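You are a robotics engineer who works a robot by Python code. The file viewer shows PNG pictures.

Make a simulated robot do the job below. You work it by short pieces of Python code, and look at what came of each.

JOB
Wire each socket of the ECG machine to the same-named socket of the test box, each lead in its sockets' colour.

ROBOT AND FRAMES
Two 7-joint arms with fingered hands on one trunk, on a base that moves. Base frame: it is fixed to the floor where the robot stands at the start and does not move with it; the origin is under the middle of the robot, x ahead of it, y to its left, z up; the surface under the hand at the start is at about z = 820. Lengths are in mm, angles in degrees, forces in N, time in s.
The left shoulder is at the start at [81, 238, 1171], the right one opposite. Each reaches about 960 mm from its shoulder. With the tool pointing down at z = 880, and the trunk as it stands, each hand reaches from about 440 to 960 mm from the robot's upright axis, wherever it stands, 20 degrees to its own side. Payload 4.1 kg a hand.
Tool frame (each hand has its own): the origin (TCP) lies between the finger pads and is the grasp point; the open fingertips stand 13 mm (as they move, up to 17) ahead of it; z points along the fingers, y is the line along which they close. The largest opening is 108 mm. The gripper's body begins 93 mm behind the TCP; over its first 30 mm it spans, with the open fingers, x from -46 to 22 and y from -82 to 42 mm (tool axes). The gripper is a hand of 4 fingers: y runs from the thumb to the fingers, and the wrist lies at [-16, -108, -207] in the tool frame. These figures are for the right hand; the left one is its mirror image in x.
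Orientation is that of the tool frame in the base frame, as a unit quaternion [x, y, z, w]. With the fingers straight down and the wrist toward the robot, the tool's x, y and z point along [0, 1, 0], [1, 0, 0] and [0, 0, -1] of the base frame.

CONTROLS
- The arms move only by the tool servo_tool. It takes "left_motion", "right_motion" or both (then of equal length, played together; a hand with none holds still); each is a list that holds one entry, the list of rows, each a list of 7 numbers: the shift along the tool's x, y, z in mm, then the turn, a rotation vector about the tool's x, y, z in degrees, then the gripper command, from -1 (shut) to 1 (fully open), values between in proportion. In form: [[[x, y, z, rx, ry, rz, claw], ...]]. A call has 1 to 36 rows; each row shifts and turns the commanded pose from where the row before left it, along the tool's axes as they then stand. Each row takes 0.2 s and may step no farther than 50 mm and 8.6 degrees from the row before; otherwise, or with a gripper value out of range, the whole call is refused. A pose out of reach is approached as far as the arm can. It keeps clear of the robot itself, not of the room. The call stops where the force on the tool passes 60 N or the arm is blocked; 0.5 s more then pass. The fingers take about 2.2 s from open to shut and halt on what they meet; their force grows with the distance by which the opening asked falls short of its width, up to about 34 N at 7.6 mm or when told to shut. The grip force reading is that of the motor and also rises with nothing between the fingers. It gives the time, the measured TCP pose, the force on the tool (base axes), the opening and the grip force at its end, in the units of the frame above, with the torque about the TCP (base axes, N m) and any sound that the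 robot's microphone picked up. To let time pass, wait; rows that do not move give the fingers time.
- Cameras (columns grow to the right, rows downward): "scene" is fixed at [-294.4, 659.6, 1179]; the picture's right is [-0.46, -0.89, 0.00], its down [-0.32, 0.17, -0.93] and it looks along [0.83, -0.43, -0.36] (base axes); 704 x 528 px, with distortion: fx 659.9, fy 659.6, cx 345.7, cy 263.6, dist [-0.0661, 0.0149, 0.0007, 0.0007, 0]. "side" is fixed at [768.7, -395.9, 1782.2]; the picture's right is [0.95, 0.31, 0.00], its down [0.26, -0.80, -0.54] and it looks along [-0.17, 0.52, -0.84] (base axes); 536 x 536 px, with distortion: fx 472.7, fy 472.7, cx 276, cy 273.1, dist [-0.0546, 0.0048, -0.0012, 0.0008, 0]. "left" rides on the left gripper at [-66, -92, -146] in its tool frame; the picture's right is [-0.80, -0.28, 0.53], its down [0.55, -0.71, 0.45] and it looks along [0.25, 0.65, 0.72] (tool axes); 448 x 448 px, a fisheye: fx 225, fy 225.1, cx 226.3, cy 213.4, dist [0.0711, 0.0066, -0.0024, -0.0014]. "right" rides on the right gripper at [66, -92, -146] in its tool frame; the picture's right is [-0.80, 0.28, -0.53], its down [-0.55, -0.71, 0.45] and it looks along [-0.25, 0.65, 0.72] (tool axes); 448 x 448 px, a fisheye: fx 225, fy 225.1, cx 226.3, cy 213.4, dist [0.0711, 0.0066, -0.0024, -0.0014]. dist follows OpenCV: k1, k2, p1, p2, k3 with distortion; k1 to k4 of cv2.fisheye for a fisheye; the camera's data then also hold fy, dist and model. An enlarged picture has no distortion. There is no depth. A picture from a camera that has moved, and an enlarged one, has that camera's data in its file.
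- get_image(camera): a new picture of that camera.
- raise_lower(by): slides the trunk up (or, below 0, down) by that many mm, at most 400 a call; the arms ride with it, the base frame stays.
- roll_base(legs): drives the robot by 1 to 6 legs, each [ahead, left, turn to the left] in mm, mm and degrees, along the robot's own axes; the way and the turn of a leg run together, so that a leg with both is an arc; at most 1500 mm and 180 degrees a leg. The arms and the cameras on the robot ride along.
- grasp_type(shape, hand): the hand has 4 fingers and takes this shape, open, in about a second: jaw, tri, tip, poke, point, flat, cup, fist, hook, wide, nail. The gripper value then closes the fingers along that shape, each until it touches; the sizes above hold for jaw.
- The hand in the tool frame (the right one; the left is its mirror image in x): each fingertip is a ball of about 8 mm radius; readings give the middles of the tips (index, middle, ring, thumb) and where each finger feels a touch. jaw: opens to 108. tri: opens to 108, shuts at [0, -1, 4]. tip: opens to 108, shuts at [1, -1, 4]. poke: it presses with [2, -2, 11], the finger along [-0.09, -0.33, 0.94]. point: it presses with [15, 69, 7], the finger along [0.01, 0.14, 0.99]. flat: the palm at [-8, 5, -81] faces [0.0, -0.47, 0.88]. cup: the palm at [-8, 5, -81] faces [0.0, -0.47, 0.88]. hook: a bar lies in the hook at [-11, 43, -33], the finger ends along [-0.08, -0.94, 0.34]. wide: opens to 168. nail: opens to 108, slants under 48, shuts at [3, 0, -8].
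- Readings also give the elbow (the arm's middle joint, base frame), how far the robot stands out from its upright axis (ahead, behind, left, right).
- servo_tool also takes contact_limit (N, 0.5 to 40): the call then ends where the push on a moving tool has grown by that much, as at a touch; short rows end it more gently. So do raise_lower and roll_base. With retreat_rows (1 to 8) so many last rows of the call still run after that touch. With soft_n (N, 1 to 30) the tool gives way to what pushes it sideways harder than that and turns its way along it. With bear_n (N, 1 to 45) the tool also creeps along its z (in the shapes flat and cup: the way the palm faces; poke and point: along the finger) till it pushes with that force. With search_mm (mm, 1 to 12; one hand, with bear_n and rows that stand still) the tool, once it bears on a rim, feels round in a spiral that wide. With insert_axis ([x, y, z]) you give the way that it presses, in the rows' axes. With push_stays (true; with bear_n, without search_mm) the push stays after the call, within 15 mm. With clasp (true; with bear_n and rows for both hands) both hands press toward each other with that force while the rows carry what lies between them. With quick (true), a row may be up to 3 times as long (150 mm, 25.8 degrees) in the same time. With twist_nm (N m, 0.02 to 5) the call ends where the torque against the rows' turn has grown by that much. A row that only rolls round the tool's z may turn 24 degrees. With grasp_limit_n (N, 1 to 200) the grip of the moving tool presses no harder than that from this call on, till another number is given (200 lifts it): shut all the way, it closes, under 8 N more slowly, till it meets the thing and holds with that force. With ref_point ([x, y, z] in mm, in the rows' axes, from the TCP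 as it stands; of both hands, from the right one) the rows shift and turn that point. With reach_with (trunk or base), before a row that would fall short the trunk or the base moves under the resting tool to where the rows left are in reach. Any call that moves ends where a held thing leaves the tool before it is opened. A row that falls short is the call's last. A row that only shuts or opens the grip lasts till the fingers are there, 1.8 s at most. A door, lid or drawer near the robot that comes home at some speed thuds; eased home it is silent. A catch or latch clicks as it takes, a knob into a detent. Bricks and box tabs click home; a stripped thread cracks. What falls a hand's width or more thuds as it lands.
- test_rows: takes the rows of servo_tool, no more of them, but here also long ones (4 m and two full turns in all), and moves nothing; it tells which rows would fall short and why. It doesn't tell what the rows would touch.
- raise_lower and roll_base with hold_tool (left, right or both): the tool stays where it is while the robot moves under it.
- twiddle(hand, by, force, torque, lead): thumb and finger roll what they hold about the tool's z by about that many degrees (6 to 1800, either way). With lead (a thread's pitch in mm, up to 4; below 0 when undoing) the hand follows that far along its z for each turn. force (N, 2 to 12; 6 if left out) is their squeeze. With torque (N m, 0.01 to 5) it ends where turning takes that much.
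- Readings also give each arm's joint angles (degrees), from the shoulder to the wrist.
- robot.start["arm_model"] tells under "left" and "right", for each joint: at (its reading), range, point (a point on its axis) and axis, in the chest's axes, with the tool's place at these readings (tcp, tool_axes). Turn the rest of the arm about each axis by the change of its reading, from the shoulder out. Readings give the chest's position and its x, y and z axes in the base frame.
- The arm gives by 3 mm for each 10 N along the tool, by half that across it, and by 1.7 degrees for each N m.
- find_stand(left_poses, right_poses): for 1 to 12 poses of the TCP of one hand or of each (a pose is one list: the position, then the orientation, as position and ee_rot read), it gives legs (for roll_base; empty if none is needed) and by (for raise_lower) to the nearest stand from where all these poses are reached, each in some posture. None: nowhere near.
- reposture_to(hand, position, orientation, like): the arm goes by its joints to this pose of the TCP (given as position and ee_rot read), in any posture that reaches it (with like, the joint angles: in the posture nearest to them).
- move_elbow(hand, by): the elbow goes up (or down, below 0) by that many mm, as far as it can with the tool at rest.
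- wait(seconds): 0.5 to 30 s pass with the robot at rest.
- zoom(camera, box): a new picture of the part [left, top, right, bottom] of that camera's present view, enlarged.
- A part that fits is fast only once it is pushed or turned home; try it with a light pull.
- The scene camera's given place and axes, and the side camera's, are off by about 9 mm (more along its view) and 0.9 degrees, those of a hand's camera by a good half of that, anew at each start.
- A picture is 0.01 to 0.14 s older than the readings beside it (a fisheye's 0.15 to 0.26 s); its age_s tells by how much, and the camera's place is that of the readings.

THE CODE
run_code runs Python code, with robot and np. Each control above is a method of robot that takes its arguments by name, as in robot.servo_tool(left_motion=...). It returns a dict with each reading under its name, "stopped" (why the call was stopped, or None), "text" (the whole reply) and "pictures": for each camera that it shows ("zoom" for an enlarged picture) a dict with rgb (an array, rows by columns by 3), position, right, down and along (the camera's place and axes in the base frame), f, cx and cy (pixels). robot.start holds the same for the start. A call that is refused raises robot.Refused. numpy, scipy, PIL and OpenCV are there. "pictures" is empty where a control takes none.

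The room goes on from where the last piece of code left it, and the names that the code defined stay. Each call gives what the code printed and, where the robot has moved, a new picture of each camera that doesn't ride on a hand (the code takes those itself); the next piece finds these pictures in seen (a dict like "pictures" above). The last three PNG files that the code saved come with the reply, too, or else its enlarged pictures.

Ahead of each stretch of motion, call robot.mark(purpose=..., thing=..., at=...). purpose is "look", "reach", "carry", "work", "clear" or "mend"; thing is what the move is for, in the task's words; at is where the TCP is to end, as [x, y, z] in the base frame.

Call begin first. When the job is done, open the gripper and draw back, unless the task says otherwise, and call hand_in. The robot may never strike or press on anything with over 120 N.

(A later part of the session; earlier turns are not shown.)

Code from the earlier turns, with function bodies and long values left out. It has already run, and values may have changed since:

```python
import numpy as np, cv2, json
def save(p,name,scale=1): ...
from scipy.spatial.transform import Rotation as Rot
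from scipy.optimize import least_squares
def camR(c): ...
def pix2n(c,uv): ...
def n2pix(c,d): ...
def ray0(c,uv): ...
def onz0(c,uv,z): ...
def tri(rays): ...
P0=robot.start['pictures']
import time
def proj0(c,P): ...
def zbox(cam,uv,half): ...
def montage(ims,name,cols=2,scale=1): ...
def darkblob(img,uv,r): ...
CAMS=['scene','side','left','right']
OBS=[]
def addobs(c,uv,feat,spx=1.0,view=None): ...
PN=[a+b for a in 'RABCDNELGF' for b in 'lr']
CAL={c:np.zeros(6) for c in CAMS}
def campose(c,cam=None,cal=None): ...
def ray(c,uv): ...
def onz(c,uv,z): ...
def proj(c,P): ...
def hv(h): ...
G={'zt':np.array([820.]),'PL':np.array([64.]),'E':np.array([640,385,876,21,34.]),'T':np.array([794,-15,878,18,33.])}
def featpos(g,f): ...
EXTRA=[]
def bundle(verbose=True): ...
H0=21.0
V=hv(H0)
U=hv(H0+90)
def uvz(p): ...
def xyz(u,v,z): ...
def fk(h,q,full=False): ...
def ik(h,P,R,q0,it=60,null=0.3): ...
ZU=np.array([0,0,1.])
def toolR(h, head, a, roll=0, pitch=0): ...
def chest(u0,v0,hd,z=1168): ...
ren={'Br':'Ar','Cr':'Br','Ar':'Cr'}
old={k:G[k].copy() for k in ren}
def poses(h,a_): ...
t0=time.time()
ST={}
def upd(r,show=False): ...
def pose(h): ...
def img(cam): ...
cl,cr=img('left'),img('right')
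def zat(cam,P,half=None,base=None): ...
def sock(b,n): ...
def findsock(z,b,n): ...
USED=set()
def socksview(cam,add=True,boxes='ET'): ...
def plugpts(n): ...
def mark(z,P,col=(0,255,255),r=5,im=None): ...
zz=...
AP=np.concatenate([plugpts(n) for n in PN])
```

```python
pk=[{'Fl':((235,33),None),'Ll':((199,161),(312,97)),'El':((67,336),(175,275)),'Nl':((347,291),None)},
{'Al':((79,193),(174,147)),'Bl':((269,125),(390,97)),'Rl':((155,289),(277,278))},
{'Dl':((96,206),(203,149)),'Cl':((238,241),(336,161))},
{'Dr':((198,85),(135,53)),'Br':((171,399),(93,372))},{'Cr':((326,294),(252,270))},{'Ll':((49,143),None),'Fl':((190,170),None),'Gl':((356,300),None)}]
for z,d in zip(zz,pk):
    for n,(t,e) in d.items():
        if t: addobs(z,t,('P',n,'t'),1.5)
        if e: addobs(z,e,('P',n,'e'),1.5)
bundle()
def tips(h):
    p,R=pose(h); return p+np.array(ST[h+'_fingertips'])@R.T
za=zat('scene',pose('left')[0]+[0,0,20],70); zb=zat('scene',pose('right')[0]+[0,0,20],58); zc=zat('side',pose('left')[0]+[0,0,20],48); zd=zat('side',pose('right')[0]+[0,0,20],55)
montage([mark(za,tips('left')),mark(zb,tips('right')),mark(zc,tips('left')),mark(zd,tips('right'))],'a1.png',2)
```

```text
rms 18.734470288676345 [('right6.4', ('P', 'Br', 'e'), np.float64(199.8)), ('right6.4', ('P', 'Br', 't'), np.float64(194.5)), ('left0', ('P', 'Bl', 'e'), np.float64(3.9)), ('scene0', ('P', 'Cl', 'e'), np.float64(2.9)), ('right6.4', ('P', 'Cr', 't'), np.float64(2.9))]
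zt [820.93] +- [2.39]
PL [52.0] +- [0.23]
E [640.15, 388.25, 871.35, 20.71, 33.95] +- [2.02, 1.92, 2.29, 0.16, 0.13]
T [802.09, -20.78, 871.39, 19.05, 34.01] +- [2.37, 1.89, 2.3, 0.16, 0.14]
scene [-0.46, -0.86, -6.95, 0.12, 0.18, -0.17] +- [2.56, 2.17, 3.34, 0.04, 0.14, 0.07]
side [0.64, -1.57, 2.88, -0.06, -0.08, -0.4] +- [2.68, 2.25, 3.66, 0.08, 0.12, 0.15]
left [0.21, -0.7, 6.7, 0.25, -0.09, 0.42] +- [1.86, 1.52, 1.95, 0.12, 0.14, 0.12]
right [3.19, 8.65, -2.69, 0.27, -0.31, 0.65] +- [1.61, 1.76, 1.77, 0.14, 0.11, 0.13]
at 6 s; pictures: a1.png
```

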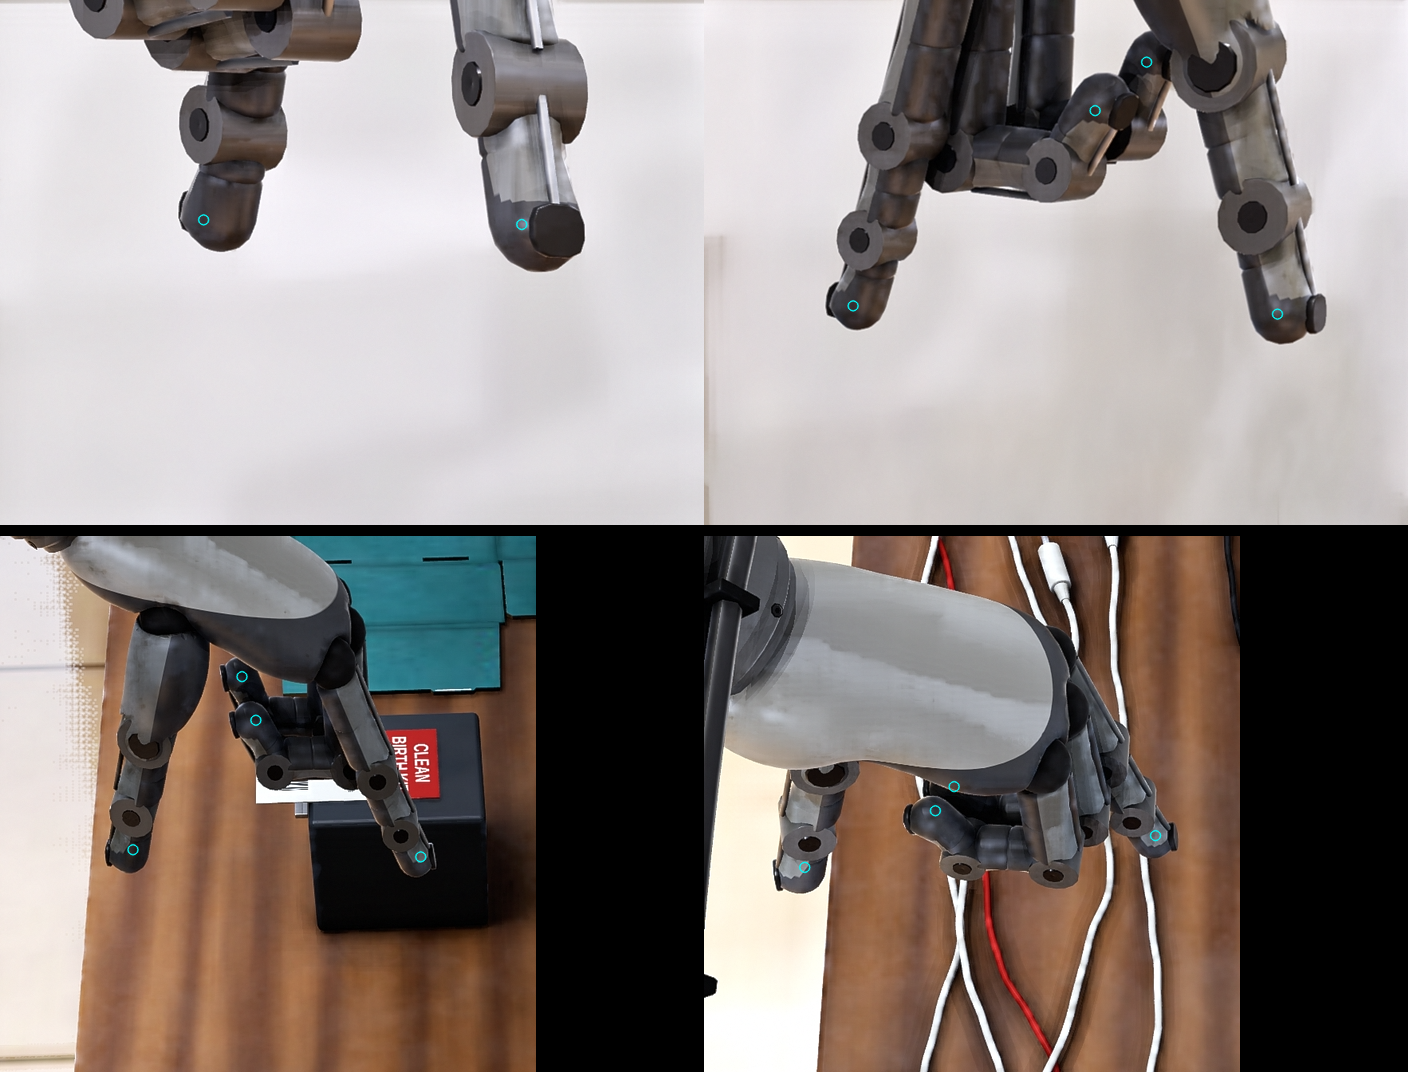

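```python
OBS[:]=[o for o in OBS if not(o['view']=='right6.4' and o['feat'][:2]==('P','Br'))]
tl,tr=tips('left'),tips('right')
for z,uv,P in((za,(221,217),tl[0]),(za,(533,228),tl[3]),(zb,(154,303),tr[0]),(zb,(577,313),tr[3]),(zc,(416,322),tl[0]),(zc,(130,315),tl[3]),(zd,(451,302),tr[0]),(zd,(95,334),tr[3])):
    addobs(z,uv,('X',tuple(P)),z['f']/np.linalg.norm(P-z['position'])*1.0)
bundle()
def camintool(c,st,h):
    p=np.array(st[h+'_position']);R=Rot.from_quat(st[h+'_ee_rot']).as_matrix()
    return (R.T@(np.array(c['position'])-p)).round(2).tolist(),(camR(c)@R).round(4).ravel().tolist()
print(camintool(P0['left'],robot.start,'left'));print(camintool(cl,ST,'left'));print(camintool(P0['right'],robot.start,'right'));print(camintool(cr,ST,'right'))
zt=G['zt'][0]
for n in PN: print(n,uvz(featpos(G,('P',n,'t'))),round(G[n][2]-H0,1),end='; ')
print(uvz(sock('E','C1')),uvz(sock('E','N')),uvz(sock('T','R')),uvz(sock('T','F')))
LEAN=42; GRIP=30.  # pinch 30 mm behind the pin tip
def pickpose(n,dz=0,roll=0):
    h='left' if n[1]=='l' else 'right'
    R=toolR(h,G[n][2],LEAN,roll); c=featpos(G,('P',n,'t'))-hv(G[n][2])*GRIP; c[2]=zt+8.5+dz
    return c-R@np.array([1 if h=='right' else -1,-0.5,4.]),R
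Rc=np.array(ST['chest axes']).T; cc=np.array(ST['chest position'])
for h in('left','right'):
    P,R=pickpose('G'+h[0],90)
    q,e,m=ik(h,Rc.T@(P-cc),Rc.T@R,[30,50,-20,100,50,-70,0]); print(h,q,e,m,uvz(cc+Rc@fk(h,q,True)[3][3]))
    q,e,m=ik(h,Rc.T@(P-cc),Rc.T@R,ST[h+'_joint angles']); print(h,q,e,m,uvz(cc+Rc@fk(h,q,True)[3][3]))
```

```text
rms 0.8678213972201794 [('left0', ('P', 'Bl', 'e'), np.float64(3.9)), ('scene0', ('P', 'Cl', 'e'), np.float64(2.9)), ('right0', ('S', 'E', 'N'), np.float64(2.3)), ('side0', ('P', 'Bl', 'e'), np.float64(2.1)), ('scene0', ('P', 'Bl', 't'), np.float64(2.0))]
zt [820.02] +- [0.73]
PL [52.11] +- [0.14]
E [640.99, 390.28, 870.51, 20.68, 34.02] +- [0.78, 0.66, 0.67, 0.08, 0.06]
T [803.1, -19.74, 870.52, 19.02, 34.08] +- [1.05, 0.79, 0.7, 0.09, 0.07]
scene [-2.69, -0.01, -9.13, 0.13, 0.16, -0.18] +- [1.24, 0.83, 1.51, 0.03, 0.07, 0.04]
side [1.78, -2.25, 2.2, -0.06, -0.08, -0.43] +- [1.74, 1.24, 1.86, 0.07, 0.1, 0.07]
left [-1.52, 0.07, 7.46, 0.22, -0.08, 0.4] +- [0.98, 0.92, 0.77, 0.1, 0.12, 0.08]
right [2.92, 6.63, -3.07, 0.41, -0.29, 0.67] +- [0.98, 1.19, 0.64, 0.12, 0.09, 0.08]
([-65.79, -92.51, -148.06], [-0.7993, -0.2831, 0.5301, 0.5479, -0.7057, 0.4492, 0.2469, 0.6495, 0.7192])
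([-65.27, -93.08, -148.37], [-0.7982, -0.2826, 0.532, 0.5484, -0.7063, 0.4477, 0.2492, 0.6491, 0.7188])
([63.08, -91.91, -146.54], [-0.7995, 0.2814, -0.5307, -0.5473, -0.7054, 0.4504, -0.2476, 0.6506, 0.7179])
([65.11, -90.76, -146.87], [-0.799, 0.2842, -0.5299, -0.5486, -0.7052, 0.4491, -0.2461, 0.6495, 0.7194])
Rl [437.1 414.    6.7] 78.4; Rr [-344.6  508.1    6.7] -86.6; Al [453.3 455.4   6.7] 91.9; Ar [-332.7  472.2    6.7] -87.4; Bl [358.7 451.5   6.7] 81.7; Br [-427.8  451.5    6.7] -83.1; Cl [211.3 483.8   6.7] 102.6; Cr [-555.1  408.     6.7] -87.1; Dl [249.2 519.6   6.7] 92.1; Dr [-549.1  549.     6.7] -88.3; Nl [322.  586.5   6.7] 90.2; Nr [-476.4  592.1    6.7] -89.3; El [428.3 623.8   6.7] 89.8; Er [-370.3  619.3    6.7] -89.8; Ll [345.1 661.2   6.7] 89.9; Lr [-453.6  664.6    6.7] -89.6; Gl [177.  688.1   6.7] 89.3; Gr [-621.6  684.8    6.7] -89.9; Fl [304.9 703.9   6.7] 89.7; Fr [-493.9  704.5    6.7] -90.2; [287.7 739.1  50.5] [-18.5 737.4  50.5] [-153.   748.    50.5] [-459.5  737.4   50.5]
left [ 34.   11.3 -34.4  77.1 -24.  -87.4  22.5] 7.812380669477953e-16 27.614821128524355 [187.6 295.6 199.6]
left [ 50.6  31.2 -71.   84.7   7.7 -93.1  51.8] 9.661523399686275e-16 21.850003240029167 [281.7 366.6 304. ]
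right [ 28.1  41.1 -32.6  80.9  -2.8 -69.3  21.9] 1.5852872110790401e-15 45.69789025566472 [-545.3  249.4  253.9]
right [  78.7   57.6 -111.2   74.9 -143.5   52.4 -121.8] 5.684341886080802e-16 20.470601285344742 [-555.7  371.4  514. ]
at 6 s; pictures: none, as the robot has not moved
```

```python
from scipy.interpolate import PchipInterpolator
from scipy.spatial.transform import Slerp
CMD={h:pose(h) for h in('left','right')}; CLAW={'left':1.,'right':1.}
def claw(gap): return float(np.clip(-1+2*gap/108.,-1,1))
def ang(A,B): return np.degrees(np.linalg.norm(Rot.from_matrix(A.T@B).as_rotvec()))
def dense(h,wps,vmax,wmax):
    Ps=[CMD[h][0]]+[np.array(w[0],float) for w in wps]; Rs=[CMD[h][1]]+[w[1] for w in wps]
    cs=[CLAW[h]]
    for w in wps: cs.append(w[2] if len(w)>2 and w[2] is not None else cs[-1])
    sp=[(w[3] if len(w)>3 else vmax) for w in wps]
    k=np.r_[0,np.cumsum([max(np.linalg.norm(Ps[i+1]-Ps[i])/sp[i],ang(Rs[i],Rs[i+1])/wmax,1e-3) for i in range(len(wps))])]
    pc=PchipInterpolator(k,uvz(np.array(Ps))); sl=Slerp(k,Rot.from_matrix(np.array(Rs)))
    return k,pc,sl,cs
def torows(h,seq,start=None):
    P,R=start or CMD[h]; rows=[]
    for Pn,Rn,c in seq:
        rows.append([*(R.T@(Pn-P)),*np.degrees(Rot.from_matrix(R.T@Rn).as_rotvec()),c]); P,R=Pn,Rn
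    return [[float(round(x,4)) for x in r] for r in rows]
def plan(W,vmax=42,wmax=7.6,nmin=1):
    D={h:dense(h,w,vmax,wmax) for h,w in W.items()}
    n=max(nmin,int(np.ceil(max(d[0][-1] for d in D.values())+0.8)))
    while True:
        w=np.ones(n)
        if n>=4: w[0]=w[-1]=0.55
        s=np.cumsum(w)/w.sum(); S={}
        for h,(k,pc,sl,cs) in D.items():
            t=np.minimum(s*k[-1],k[-1]); S[h]=[(xyz(*pc(x)),sl(x).as_matrix(),float(np.interp(x,k,cs))) for x in t]
        rows={h:np.array(torows(h,S[h])) for h in S}
        if all(np.linalg.norm(r[:,:3],axis=1).max()<49.5 and np.linalg.norm(r[:,3:6],axis=1).max()<8.5 for r in rows.values()): return S
        n+=1
LOG=[]
def status(hs=('left','right')):
    for h in hs:
        p,R=pose(h)
        print(h,'uvz',uvz(p),'err',uvz(p)-uvz(CMD[h][0]),'rot',np.array([U,V,ZU])@np.degrees(Rot.from_matrix(R@CMD[h][1].T).as_rotvec()),'F',np.array([U,V,ZU])@ST[h+'_ft_force'],'gap',ST[h+'_finger_gap'],'grip',ST[h+'_grasp_force'],'q',np.round(ST[h+'_joint angles']).astype(int),'elbow',uvz(ST[h+'_elbow']).round())
def play(S,test=False,**kw):
    a={h+'_motion':[torows(h,S[h])] for h in S}
    if test:
        r=robot.test_rows(**a); print(r['text']); return r
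    r=upd(robot.servo_tool(**a,**kw)); LOG.append(r['text'])
    for h in S:
        CLAW[h]=S[h][-1][2]
        CMD[h]=(S[h][-1][0],S[h][-1][1]) if not r.get('stopped') and 'bear_n' not in kw and 'soft_n' not in kw else pose(h)
    return r
def go(W,test=False,vmax=42,wmax=7.6,nmin=1,**kw): return play(plan(W,vmax,wmax,nmin),test,**kw)
Pr,Rr_=pickpose('Gr',0)
T=xyz(-480,570,260)
robot.mark(purpose='reach',thing='white lead',at=Pr.round().tolist())
r=upd(robot.reposture_to(hand='right',position=T.tolist(),orientation=Rot.from_matrix(Rr_).as_quat().tolist(),like=[25,45,-30,90,0,-72,20]))
CMD['right']=(T,Rr_); status()
Pl,Rl_=pickpose('Gl',0)
W={'left':[(Pl+ZU*150-V*90,Rl_,claw(20)),(Pl+ZU*45-V*14,Rl_)],'right':[(Pr+ZU*140-V*50,Rr_,claw(20)),(Pr+ZU*45-V*6,Rr_)]}
r=go(W,test=True)
```

```text
left uvz [354.7 516.7 336.5] err [-1.6 -0.3  0.1] rot [0. 0. 0.] F [ 0.2 -0.7  0.8] gap 103.6 grip 0.1 q [ 10  80   0 131  64 -76  45] elbow [531. 117. 441.]
right uvz [-479.9  571.5  260.2] err [0.1 1.5 0.2] rot [-0.1  0.   0. ] F [-0.1 -0.4  0.3] gap 104.0 grip 0.0 q [  42   64  -55  127   17 -104   46] elbow [-631.  265.  393.]
every row is in reach
left fingertips at the last pose, as now bent (base frame): [[631.0, 398.0, 875.0], [582.0, 348.0, 923.0], [575.0, 354.0, 941.0], [516.0, 360.0, 882.0]]
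right fingertips at the last pose, as now bent (base frame): [[901.0, -288.0, 874.0], [832.0, -284.0, 922.0], [832.0, -291.0, 940.0], [791.0, -335.0, 880.0]]
at 11 s; pictures: scene, side
```

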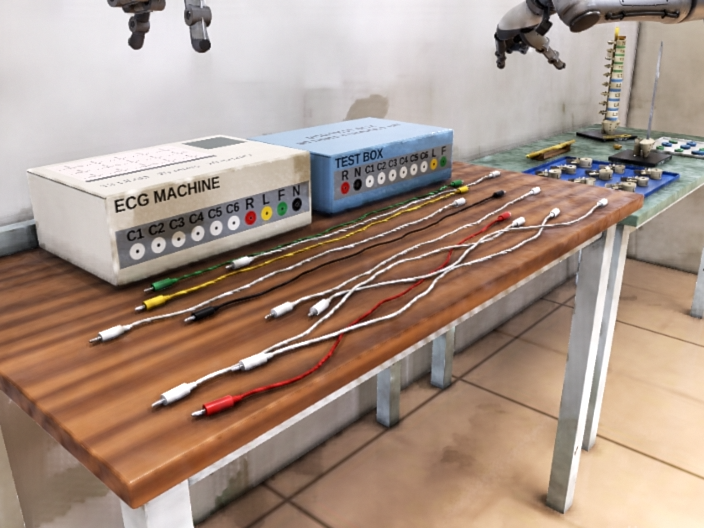

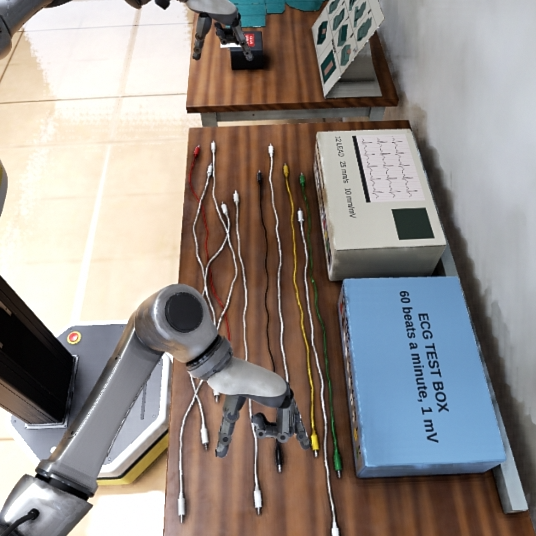

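```python
socksview('right')
r=go(W); status(); print(ST['left_fingertips'],ST['right_fingertips'])
socksview('left'); socksview('right')
zl=zat('left',Pl+ZU*20,60); zr=zat('right',Pr+ZU*20,60); zs=zat('scene',Pl+ZU*50,58); zd=zat('side',Pl+ZU*50,44); zs2=zat('scene',Pr+ZU*50,58)
montage([mark(zl,np.r_[AP,tips('left')]),mark(zr,np.r_[AP,tips('right')]),mark(zd,tips('left'))],'a1.png',3)
montage([mark(zs,tips('left')),mark(zs2,tips('right'))],'a2.png',2)
```

```text
right [('T', 'C3', [3.299999952316284, 0.4000000059604645]), ('T', 'C4', [3.4000000953674316, 0.5]), ('T', 'C5', [3.5, 0.6000000238418579]), ('T', 'C6', [3.5999999046325684, 0.5]), ('T', 'L', [3.700000047683716, 0.6000000238418579])]
left uvz [144.2 673.   58.6] err [-0.9 -1.2  1.4] rot [ 0.2  0.3 -0.1] F [ 0.4 -0.4 -0.4] gap 20.3 grip 0.0 q [ 50  32 -77  85   8 -92  58] elbow [286. 358. 297.]
right uvz [-588.9  678.2   57.6] err [ 0.8 -1.   0.4] rot [-0.1  0.   0. ] F [ 1.2 -0.1  0.8] gap 19.7 grip 0.1 q [ 36  53 -61  81   5 -65  46] elbow [-591.  266.  318.]
[[-0.3, 17.7, 5.0], [9.6, -3.9, -51.1], [26.5, -8.8, -59.8], [0.8, -19.1, 2.8]] [[0.4, 16.9, 4.6], [-8.7, -3.9, -52.0], [-26.8, -8.3, -60.7], [-0.6, -18.8, 3.2]]
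left [('E', 'C6', [0.8999999761581421, 1.5])]
right []
at 15 s; pictures: scene, side, a1.png, a2.png
```

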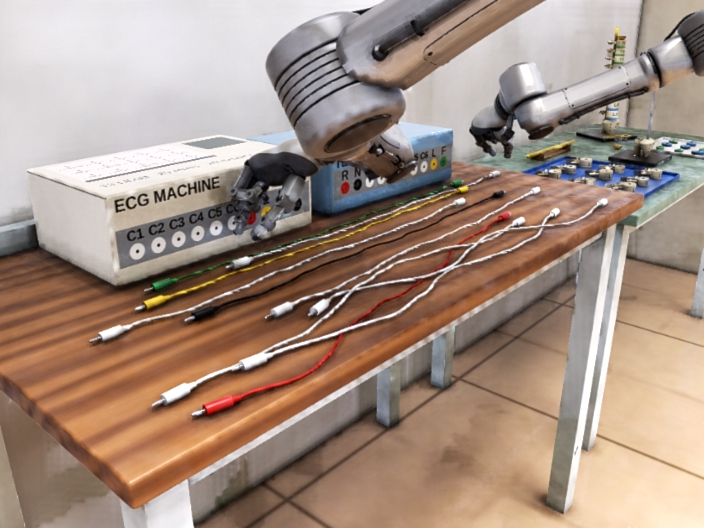

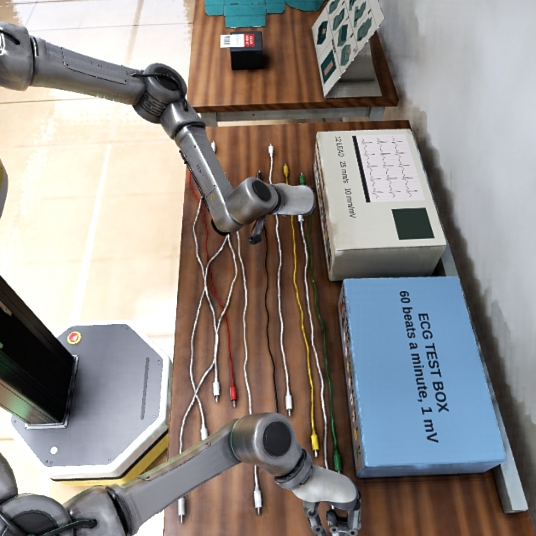

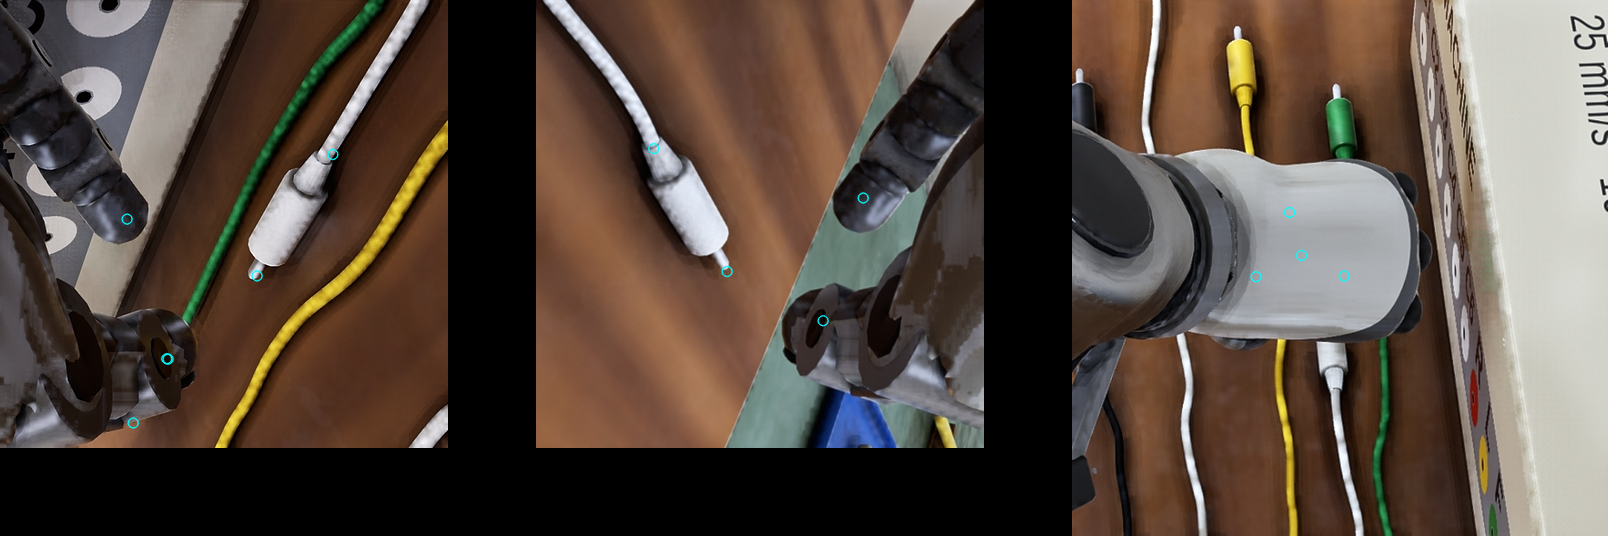

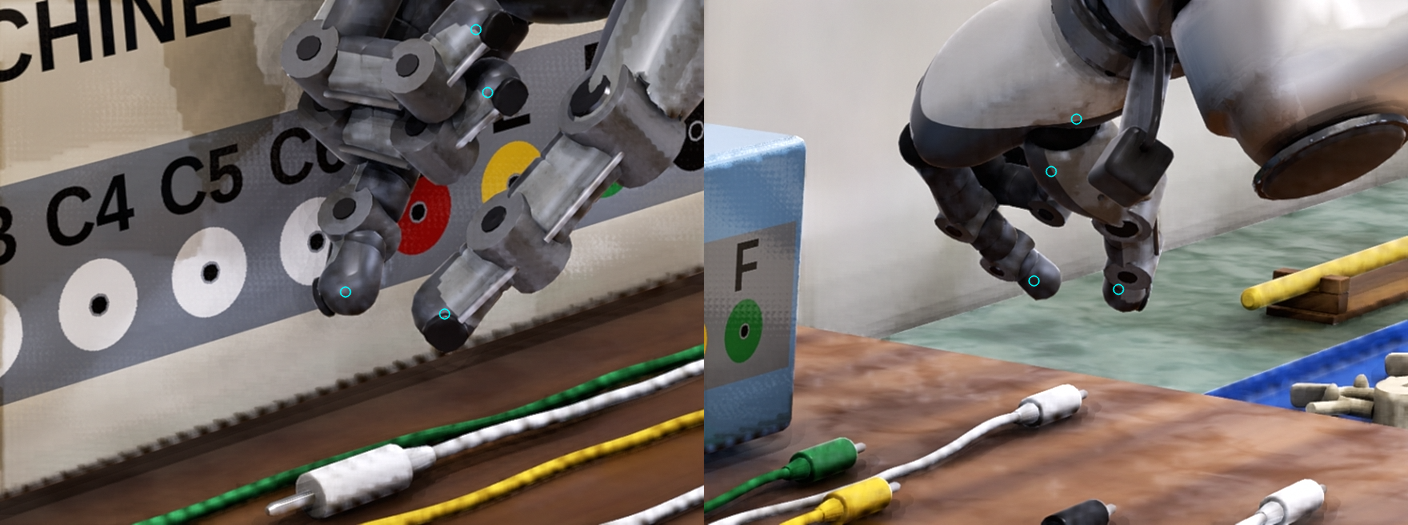

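```python
for h in('left','right'):
    for i in range(2): print(camintool(img(h),ST,h)[0],end=' ')
print()
addobs(zl,(253,276),('P','Gl','t'),2);addobs(zl,(327,156),('P','Gl','e'),2);addobs(zr,(190,268),('P','Gr','t'),2);addobs(zr,(115,144),('P','Gr','e'),2)
tl,tr=tips('left'),tips('right')
for z,uv,P in((zl,(116,213),tl[0]),(zr,(326,204),tr[0]),(zs,(349,285),tl[0]),(zs,(443,316),tl[3]),(zs2,(336,279),tr[0]),(zs2,(425,289),tr[3])):
    addobs(z,uv,('X',tuple(P)),z['f']/np.linalg.norm(P-z['position'])*1.0)
import inspect
VS=np.array([.8,.8,.8,.1,.1,.1])
def bundle(verbose=True):
    views=sorted({o['view'] for o in OBS if o['cam'] in('left','right')})
    for v in views: G.setdefault('v'+v,np.zeros(6))
    keys=list(G); sz=[len(G[k]) for k in keys]; off=np.r_[0,np.cumsum(sz)]
    def unpack(x): return {k:x[off[i]:off[i+1]] for i,k in enumerate(keys)}
    FE=sorted({o['feat'] for o in OBS},key=str); fi=np.array([FE.index(o['feat']) for o in OBS])
    KV=sorted({(o['cam'],o['view'] if o['cam'] in('left','right') else '') for o in OBS}); ki=np.array([KV.index((o['cam'],o['view'] if o['cam'] in('left','right') else '')) for o in OBS])
    OR=np.array([o['R'] for o in OBS]);OP=np.array([o['pos'] for o in OBS]);OD=np.array([o['d'] for o in OBS]);OS=np.array([o['s'] for o in OBS])
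    def res(x,detail=False):
        g=unpack(x); F=np.array([featpos(g,f) for f in FE])[fi]
        K=np.array([g[c]+(g['v'+v] if v else 0) for c,v in KV]); dR=Rot.from_rotvec(np.radians(K[:,3:])).as_matrix()[ki]
        q=np.einsum('nij,nj->ni',dR,np.einsum('nij,nj->ni',OR,F-OP)-K[ki,:3]); q/=np.linalg.norm(q,axis=1)[:,None]
        r=(q-OD)/OS[:,None]
        if detail: return r
        r=[r.ravel()]
        for c in CAMS: r.append(g[c]/(np.array([4,4,7,.52,.52,.52])*(1 if c in('scene','side') else .7)))
        for v in views: r.append(g['v'+v]/VS)
        r.append((g['zt']-820)/4)
        for f in EXTRA: r.append(np.ravel(f(g)))
        return np.concatenate(r)
    s=least_squares(res,np.concatenate([G[k] for k in keys]),loss='soft_l1',f_scale=2,x_scale='jac',max_nfev=30)
    G.update(unpack(s.x)); CAL.update({c:G[c] for c in CAMS})
    sd=unpack(np.sqrt(np.diag(np.linalg.pinv(s.jac.T@s.jac))))
    r=np.linalg.norm(res(s.x,True),axis=1)
    if verbose:
        print('rms',np.sqrt((r**2).mean()).round(2),[(OBS[i]['view'],OBS[i]['feat'][:3] if OBS[i]['feat'][0]!='X' else 'X',float(round(r[i],1))) for i in np.argsort(-r)[:4]])
        for k in ['zt','E','T']+CAMS: print(k,np.round(G[k],2).tolist(),'+-',np.round(sd[k],2).tolist())
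bundle()
for k in G:
    if k[0]=='v': print(k,G[k].round(2).tolist())
for n in('Gl','Gr'): print(n,uvz(featpos(G,('P',n,'t'))),G[n][2]-H0)
def intool(h,P): p,R=pose(h); return (np.asarray(P)-p)@R
def onplane(z,uv,P,nrm):
    o,d=ray(z,uv); return o+d*(((P-o)@nrm)/(d@nrm))[:,None]
p,R=pose('left')
print('left idx DIP, ring PIP, ring DIP, thumb IP, thumb MP (cap centres)')
for uv,x in(((344,208),8),((310,48),37),((407,65),37),((493,222),11),((590,97),16)): print(intool('left',onplane(zs,uv,p+R[:,0]*x,R[:,0])))
print('knuckle outer',intool('left',onplane(zd,[(1431-1072,255),(1418-1072,200),(1423-1072,310)],p+R[:,2]*-88,R[:,2])))
```

```text
[-64.09, -90.64, -147.36] [-64.09, -90.64, -147.36] [65.81, -91.62, -145.82] [65.81, -91.62, -145.82] 
rms 0.88 [('left0', ('P', 'Bl', 'e'), 3.8), ('scene0', ('P', 'Cl', 'e'), 3.0), ('right0', ('S', 'E', 'N'), 2.3), ('scene0', ('P', 'Bl', 't'), 2.0)]
zt [820.1] +- [0.46]
E [639.88, 391.38, 870.59, 20.82, 33.97] +- [0.59, 0.41, 0.42, 0.07, 0.05]
T [802.86, -17.55, 870.53, 19.17, 34.02] +- [0.77, 0.52, 0.44, 0.07, 0.06]
scene [-0.54, -0.03, -8.71, 0.14, 0.32, -0.12] +- [1.02, 0.72, 1.13, 0.03, 0.05, 0.04]
side [3.33, -2.57, 4.98, -0.1, -0.0, -0.31] +- [1.63, 1.22, 1.45, 0.06, 0.09, 0.06]
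left [-0.34, 0.98, 7.12, 0.28, 0.05, 0.48] +- [0.91, 0.86, 0.81, 0.11, 0.13, 0.08]
right [2.6, 6.26, -2.09, 0.35, -0.21, 0.78] +- [0.82, 1.0, 0.74, 0.12, 0.1, 0.09]
vleft0 [-0.78, 0.56, 0.2, 0.04, 0.0, 0.03]
vright0 [-0.37, -0.1, -0.66, -0.06, 0.05, 0.04]
vleft6.4 [0.08, -0.3, 0.26, -0.01, 0.03, 0.0]
vright6.4 [-0.31, -0.42, 0.15, -0.0, 0.01, -0.01]
vleft14.7 [0.65, -0.15, -0.31, -0.01, -0.03, -0.0]
vright11.1 [0.64, 0.5, 0.36, 0.06, -0.07, -0.01]
vright14.7 [0.26, 0.37, 0.05, 0.02, -0.01, 0.01]
Gl [178.2 687.5   6.8] 89.45975148115751
Gr [-619.   686.4    6.8] -89.61676248535697
left idx DIP, ring PIP, ring DIP, thumb IP, thumb MP (cap centres)
[[  8.   24.1 -12.4]]
[[ 37.   29.5 -40.1]]
[[ 37.   -5.4 -42.4]]
[[ 11.  -29.6 -19.1]]
[[ 16.  -43.8 -53.9]]
knuckle outer [[  9.1  42.7 -88. ]
 [ 30.   38.1 -88. ]
 [-11.6  39.2 -88. ]]
at 15 s; pictures: none, as the robot has not moved
```

```python
PP=np.array([0,-0.4,4.])
def pickpose(n,dz=0,roll=0,lean=None,dv=0):
    h='left' if n[1]=='l' else 'right'
    R=toolR(h,G[n][2],lean or LEAN,roll); c=featpos(G,('P',n,'t'))-hv(G[n][2])*GRIP+V*dv; c[2]=zt+7.6+dz
    return c-R@PP,R
Pl,Rl_=pickpose('Gl');Pr,Rr_=pickpose('Gr')
robot.mark(purpose='reach',thing='white lead',at=Pl.round().tolist())
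r=go({'left':[(Pl+ZU*18,Rl_,None,18),(Pl,Rl_,None,8)],'right':[(Pr+ZU*18,Rr_,None,18),(Pr,Rr_,None,8)]}); status()
def hold(hs,n,c=None,**kw): return play({h:[(CMD[h][0],CMD[h][1],CLAW[h] if c is None else c)]*n for h in hs},**kw)
BOTH=('left','right')
zl=zat('left',Pl,45); zr=zat('right',Pr,45); zs=zat('scene',Pl+ZU*10,58); zs2=zat('scene',Pr+ZU*10,58)
montage([zl,zr],'a1.png',2); montage([zs,zs2],'a2.png',2)
print(r['text'])
```

```text
left uvz [146.3 686.2  13.3] err [ 0.8 -1.4  2.7] rot [ 0.1 -0.  -0.1] F [-0.6 -0.1  1.2] gap 20.2 grip 0.1 q [ 49  28 -79  74   6 -85  60] elbow [264. 357. 279.]
right uvz [-585.4  686.5   12.9] err [ 0.9 -0.1  2.3] rot [-0.1 -0.1 -0.2] F [-0.3 -0.1  3.4] gap 19.9 grip 0.1 q [ 36  48 -64  72   2 -60  49] elbow [-570.  275.  297.]
time: 16.1
left_position: [588.2, 382.5, 833.3]
left_ee_rot: [0.533, 0.766, 0.204, -0.294]
left_ft_force: [0.1, -0.6, 1.2]
left_torque: [-0.03, 0.03, 0.05]
left_finger_gap: 20.2
left_grasp_force: 0.1
left_shape: tip
left_fingertips: [[-0.3, 17.7, 5.0], [9.6, -3.9, -51.1], [26.5, -8.8, -59.8], [1.4, -18.0, 2.1]]
left_joint angles: [48.6, 27.7, -78.7, 74.2, 6.2, -84.7, 59.5]
left_elbow: [239.1, 374.6, 1099.2]
right_position: [850.7, -300.5, 832.9]
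right_ee_rot: [0.528, 0.77, -0.202, 0.297]
right_ft_force: [0.0, -0.3, 3.4]
right_torque: [-0.01, -0.07, -0.01]
right_finger_gap: 19.9
right_grasp_force: 0.1
right_shape: tip
right_fingertips: [[0.4, 16.9, 4.6], [-8.7, -3.9, -52.0], [-26.8, -8.3, -60.7], [-0.6, -18.8, 3.2]]
right_touch: [[2.8, 18.4, 12.6], -, -, -]
right_joint angles: [36.4, 48.1, -63.9, 71.8, 1.8, -60.0, 49.1]
right_elbow: [461.4, -433.7, 1117.2]
left joints allow a turn about the tool's z of: [110.0, -60.0]
right joints allow a turn about the tool's z of: [80.0, -90.0]
trunk travel left (down, up): [-825.0, 115.0]
robot x, y, heading: [12.5, -83.5, 20.6]
stands out: [753.0, 289.0, 420.0, 557.0]
chest position: [16.8, -83.6, 1316.8]
chest axes: [[0.9347, 0.3553, -0.0038], [-0.3553, 0.9348, 0.0007], [0.0038, 0.0007, 1.0]]
at 16 s; pictures: scene, side, a1.png, a2.png
```

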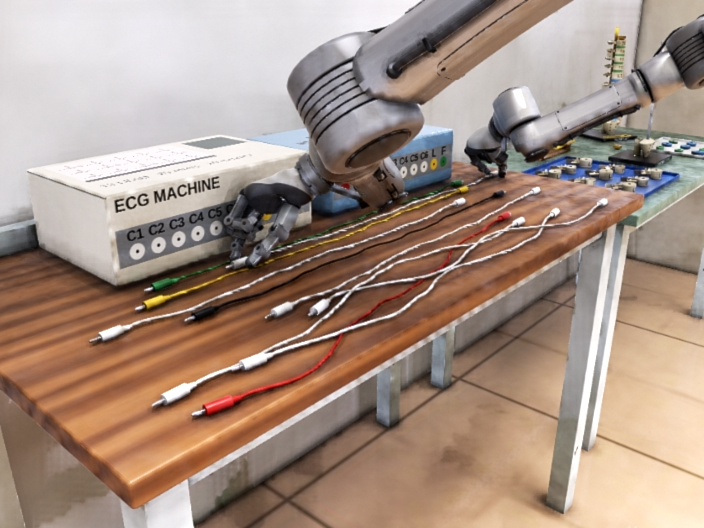

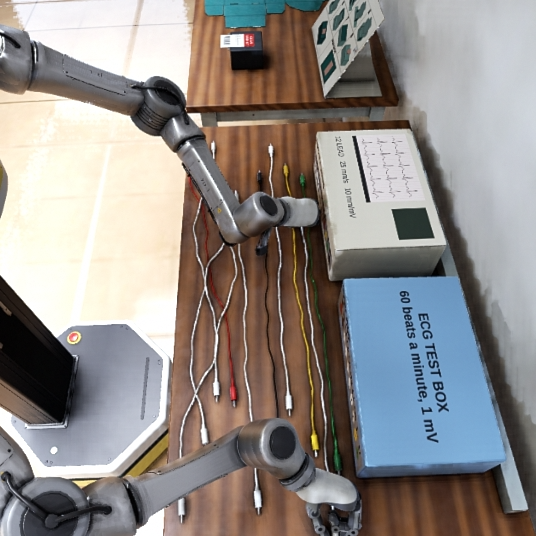

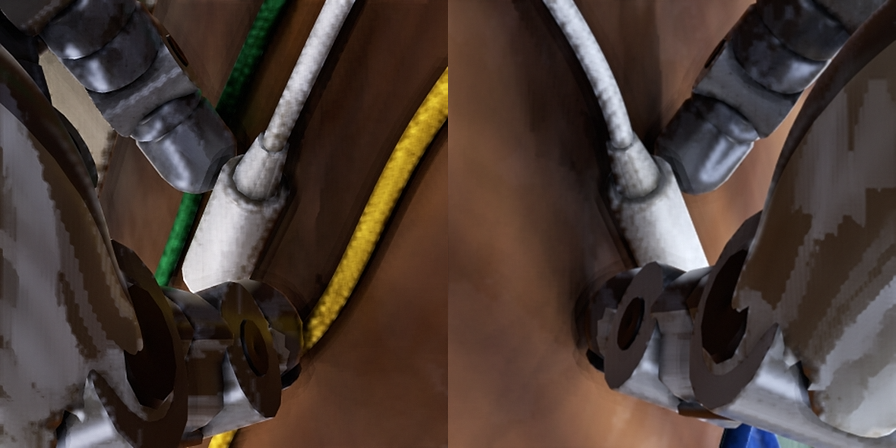

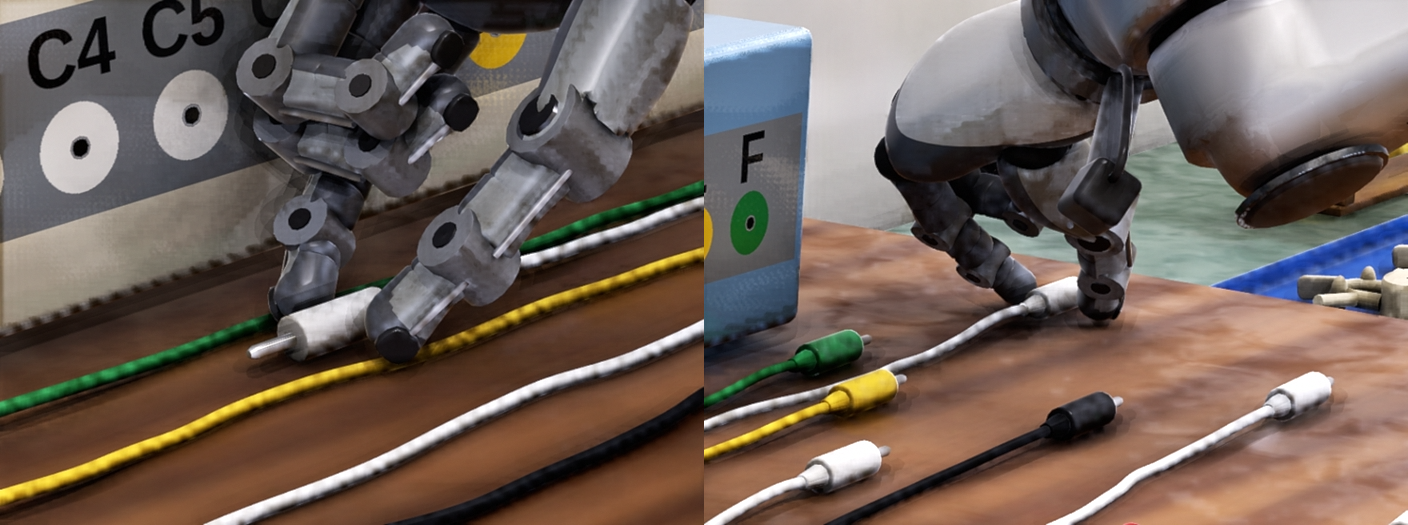

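```python
def camtcp(h):
    c=img(h); p,R=pose(h); off={'left':np.array([-65.05,-92.1,-147.9]),'right':np.array([64.7,-91.4,-146.4])}[h]
    return np.array(c['position'])-R@off
print([uvz(camtcp(h))-uvz(CMD[h][0]) for h in BOTH])
Pl2=CMD['left'][0]-ZU*1.3
r=play({'left':[(Pl2,Rl_,-1)]*4,'right':[(CMD['right'][0],Rr_,-1)]*4}); status()
print({k:v for k,v in r.items() if 'touch' in k or 'fingertips' in k},r['time'])
GR={h:pose(h) for h in BOTH}; GRc={h:(camtcp(h),pose(h)[1]) for h in BOTH}
zl=zat('left',Pl,45); zr=zat('right',Pr,45); zs=zat('scene',Pl+ZU*10,58); zs2=zat('scene',Pr+ZU*10,58)
montage([zl,zr],'a1.png',2); montage([zs,zs2],'a2.png',2)
```

```text
[array([ 0.8, -1.1,  2. ]), array([ 0.4, -0.3,  0.9])]
left uvz [145.5 685.3  14.2] err [-0.  -2.3  4.9] rot [0.2 0.1 0.1] F [ 1.3 -2.8  9.8] gap 0.5 grip 34.1 q [ 49  28 -79  74   6 -85  59] elbow [264. 360. 278.]
right uvz [-585.2  687.4   12.6] err [1.1 0.9 2. ] rot [-0.4 -0.1 -0.3] F [-0.8  0.9  6. ] gap 4.0 grip 34.2 q [ 36  48 -64  72   2 -60  49] elbow [-568.  278.  295.]
{'left_fingertips': [[-2.3, 5.4, 3.3], [9.1, -4.1, -55.6], [27.1, -8.1, -63.6], [-0.4, -14.0, 3.5]], 'left_touch': [[-2.1, 1.4, 5.1], None, None, [-2.1, -9.3, 5.6]], 'right_fingertips': [[0.9, 9.1, 5.2], [-8.6, -3.9, -51.9], [-26.8, -8.2, -63.4], [1.2, -9.4, 2.3]], 'right_touch': [[2.4, 5.5, 5.9], None, None, [2.3, -5.4, 3.7]]} 17.4
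at 17 s; pictures: scene, side, a1.png, a2.png
```

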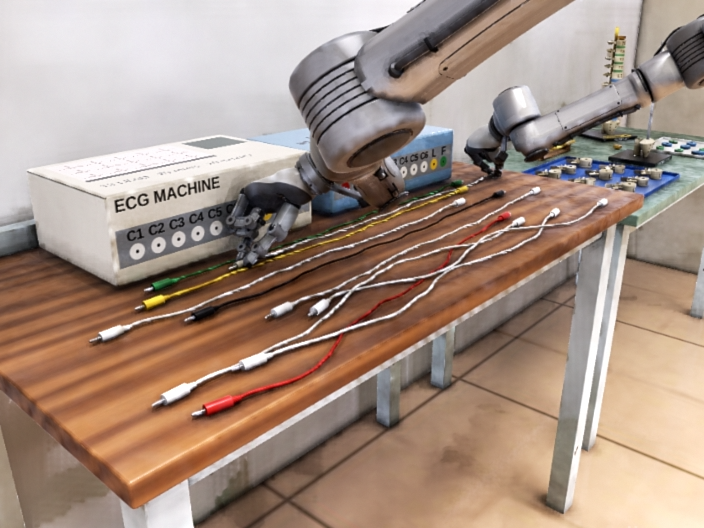

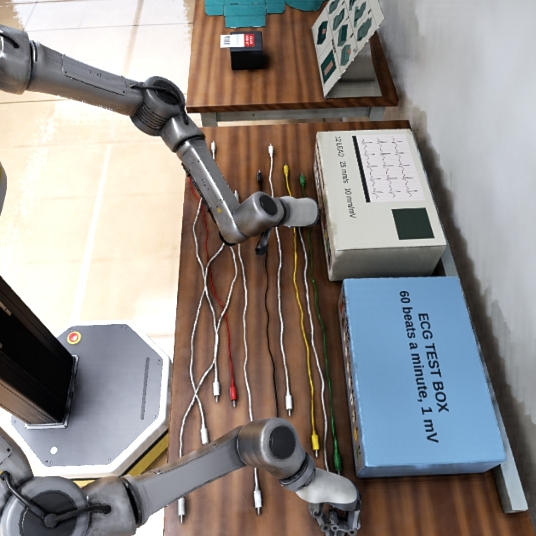

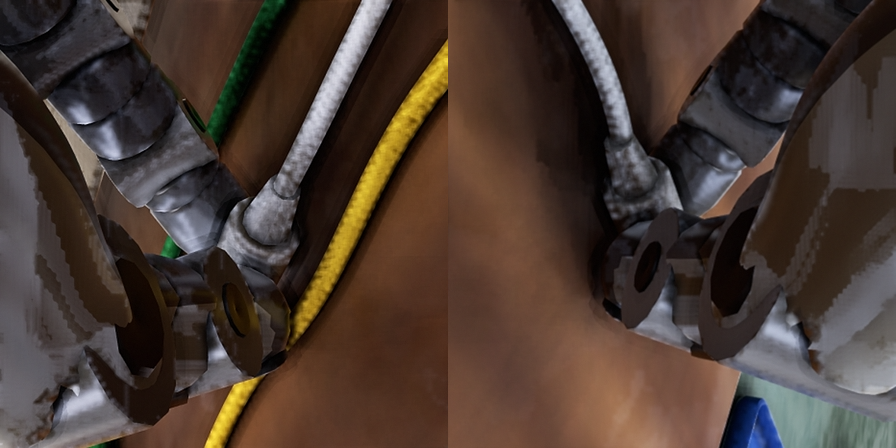

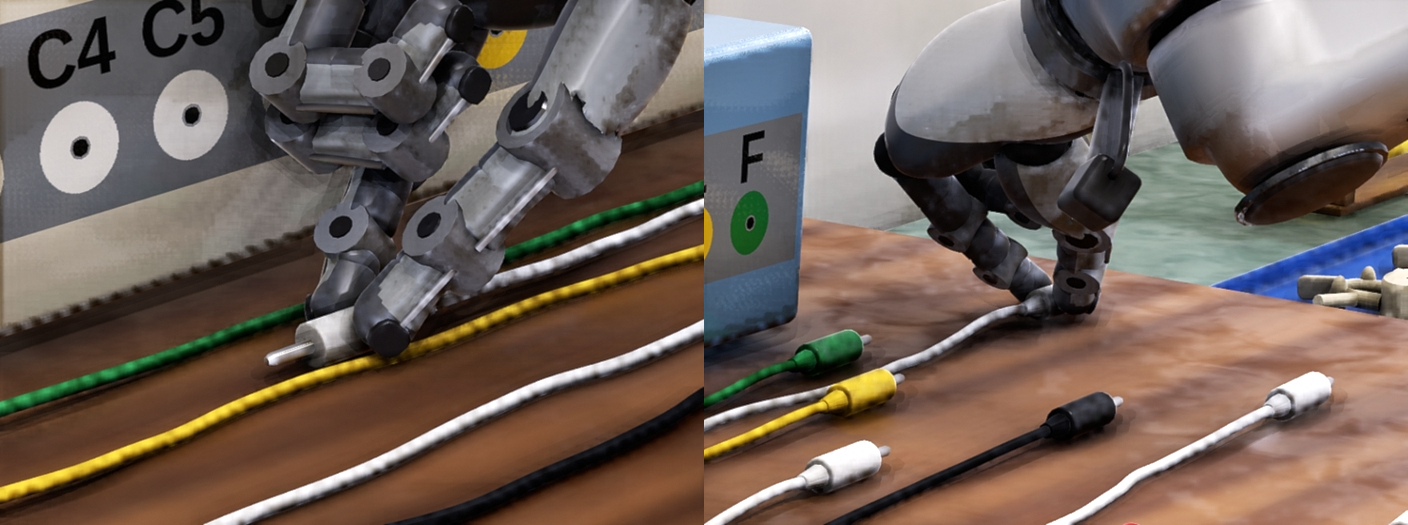

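```python
robot.mark(purpose='carry',thing='white lead',at=(sock('E','C4')-V*45).round().tolist())
r=go({h:[(CMD[h][0]+ZU*12,CMD[h][1],None,8),(CMD[h][0]+ZU*50-V*12,CMD[h][1],None,20)] for h in BOTH}); status()
def feel(hs=BOTH): print({k:v for k,v in ST.items() if ('touch' in k or 'fingertips' in k) and k.split('_')[0] in hs},ST['time'])
def upd(r,show=False):
    for k in [k for k in ST if 'touch' in k]: del ST[k]
    ST.update({k:v for k,v in r.items() if k not in('pictures','text')})
    if show: print(r['text'])
    elif r.get('stopped'): print('STOPPED:',r['stopped'])
    return r
upd(r); feel()
Pl,Pr=CMD['left'][0],CMD['right'][0]
zl=zat('left',Pl,45); zr=zat('right',Pr,45); zs=zat('scene',Pl,58); zs2=zat('scene',Pr,58)
montage([zl,zr],'a1.png',2); montage([zs,zs2],'a2.png',2)
```

```text
STOPPED: stopped in row 5 (left hand): the held thing left the tool; the commanded pose is now the measured one
left uvz [143.9 685.2  33.1] err [0. 0. 0.] rot [0. 0. 0.] F [-0.8 -0.5  0. ] gap 0.2 grip 34.4 q [ 49  29 -78  78   7 -87  59] elbow [270. 361. 286.]
right uvz [-585.4  685.1   31.8] err [0. 0. 0.] rot [0. 0. 0.] F [ 0.1  0.5 -0.1] gap 2.9 grip 15.4 q [ 36  50 -62  76   3 -63  47] elbow [-575.  272.  307.]
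STOPPED: stopped in row 5 (left hand): the held thing left the tool; the commanded pose is now the measured one
{'left_fingertips': [[-2.1, 2.1, 4.3], [8.3, -2.5, -62.8], [26.8, -4.9, -70.3], [-2.0, -5.6, 2.6]], 'right_fingertips': [[4.2, 9.2, 4.3], [-9.2, -2.4, -63.8], [-27.4, -4.3, -72.3], [1.2, -9.4, 2.3]], 'right_touch': [[5.6, 3.7, 5.4], None, None, [4.5, -6.3, 4.8]]} 18.9
at 19 s; pictures: scene, side, a1.png, a2.png
```

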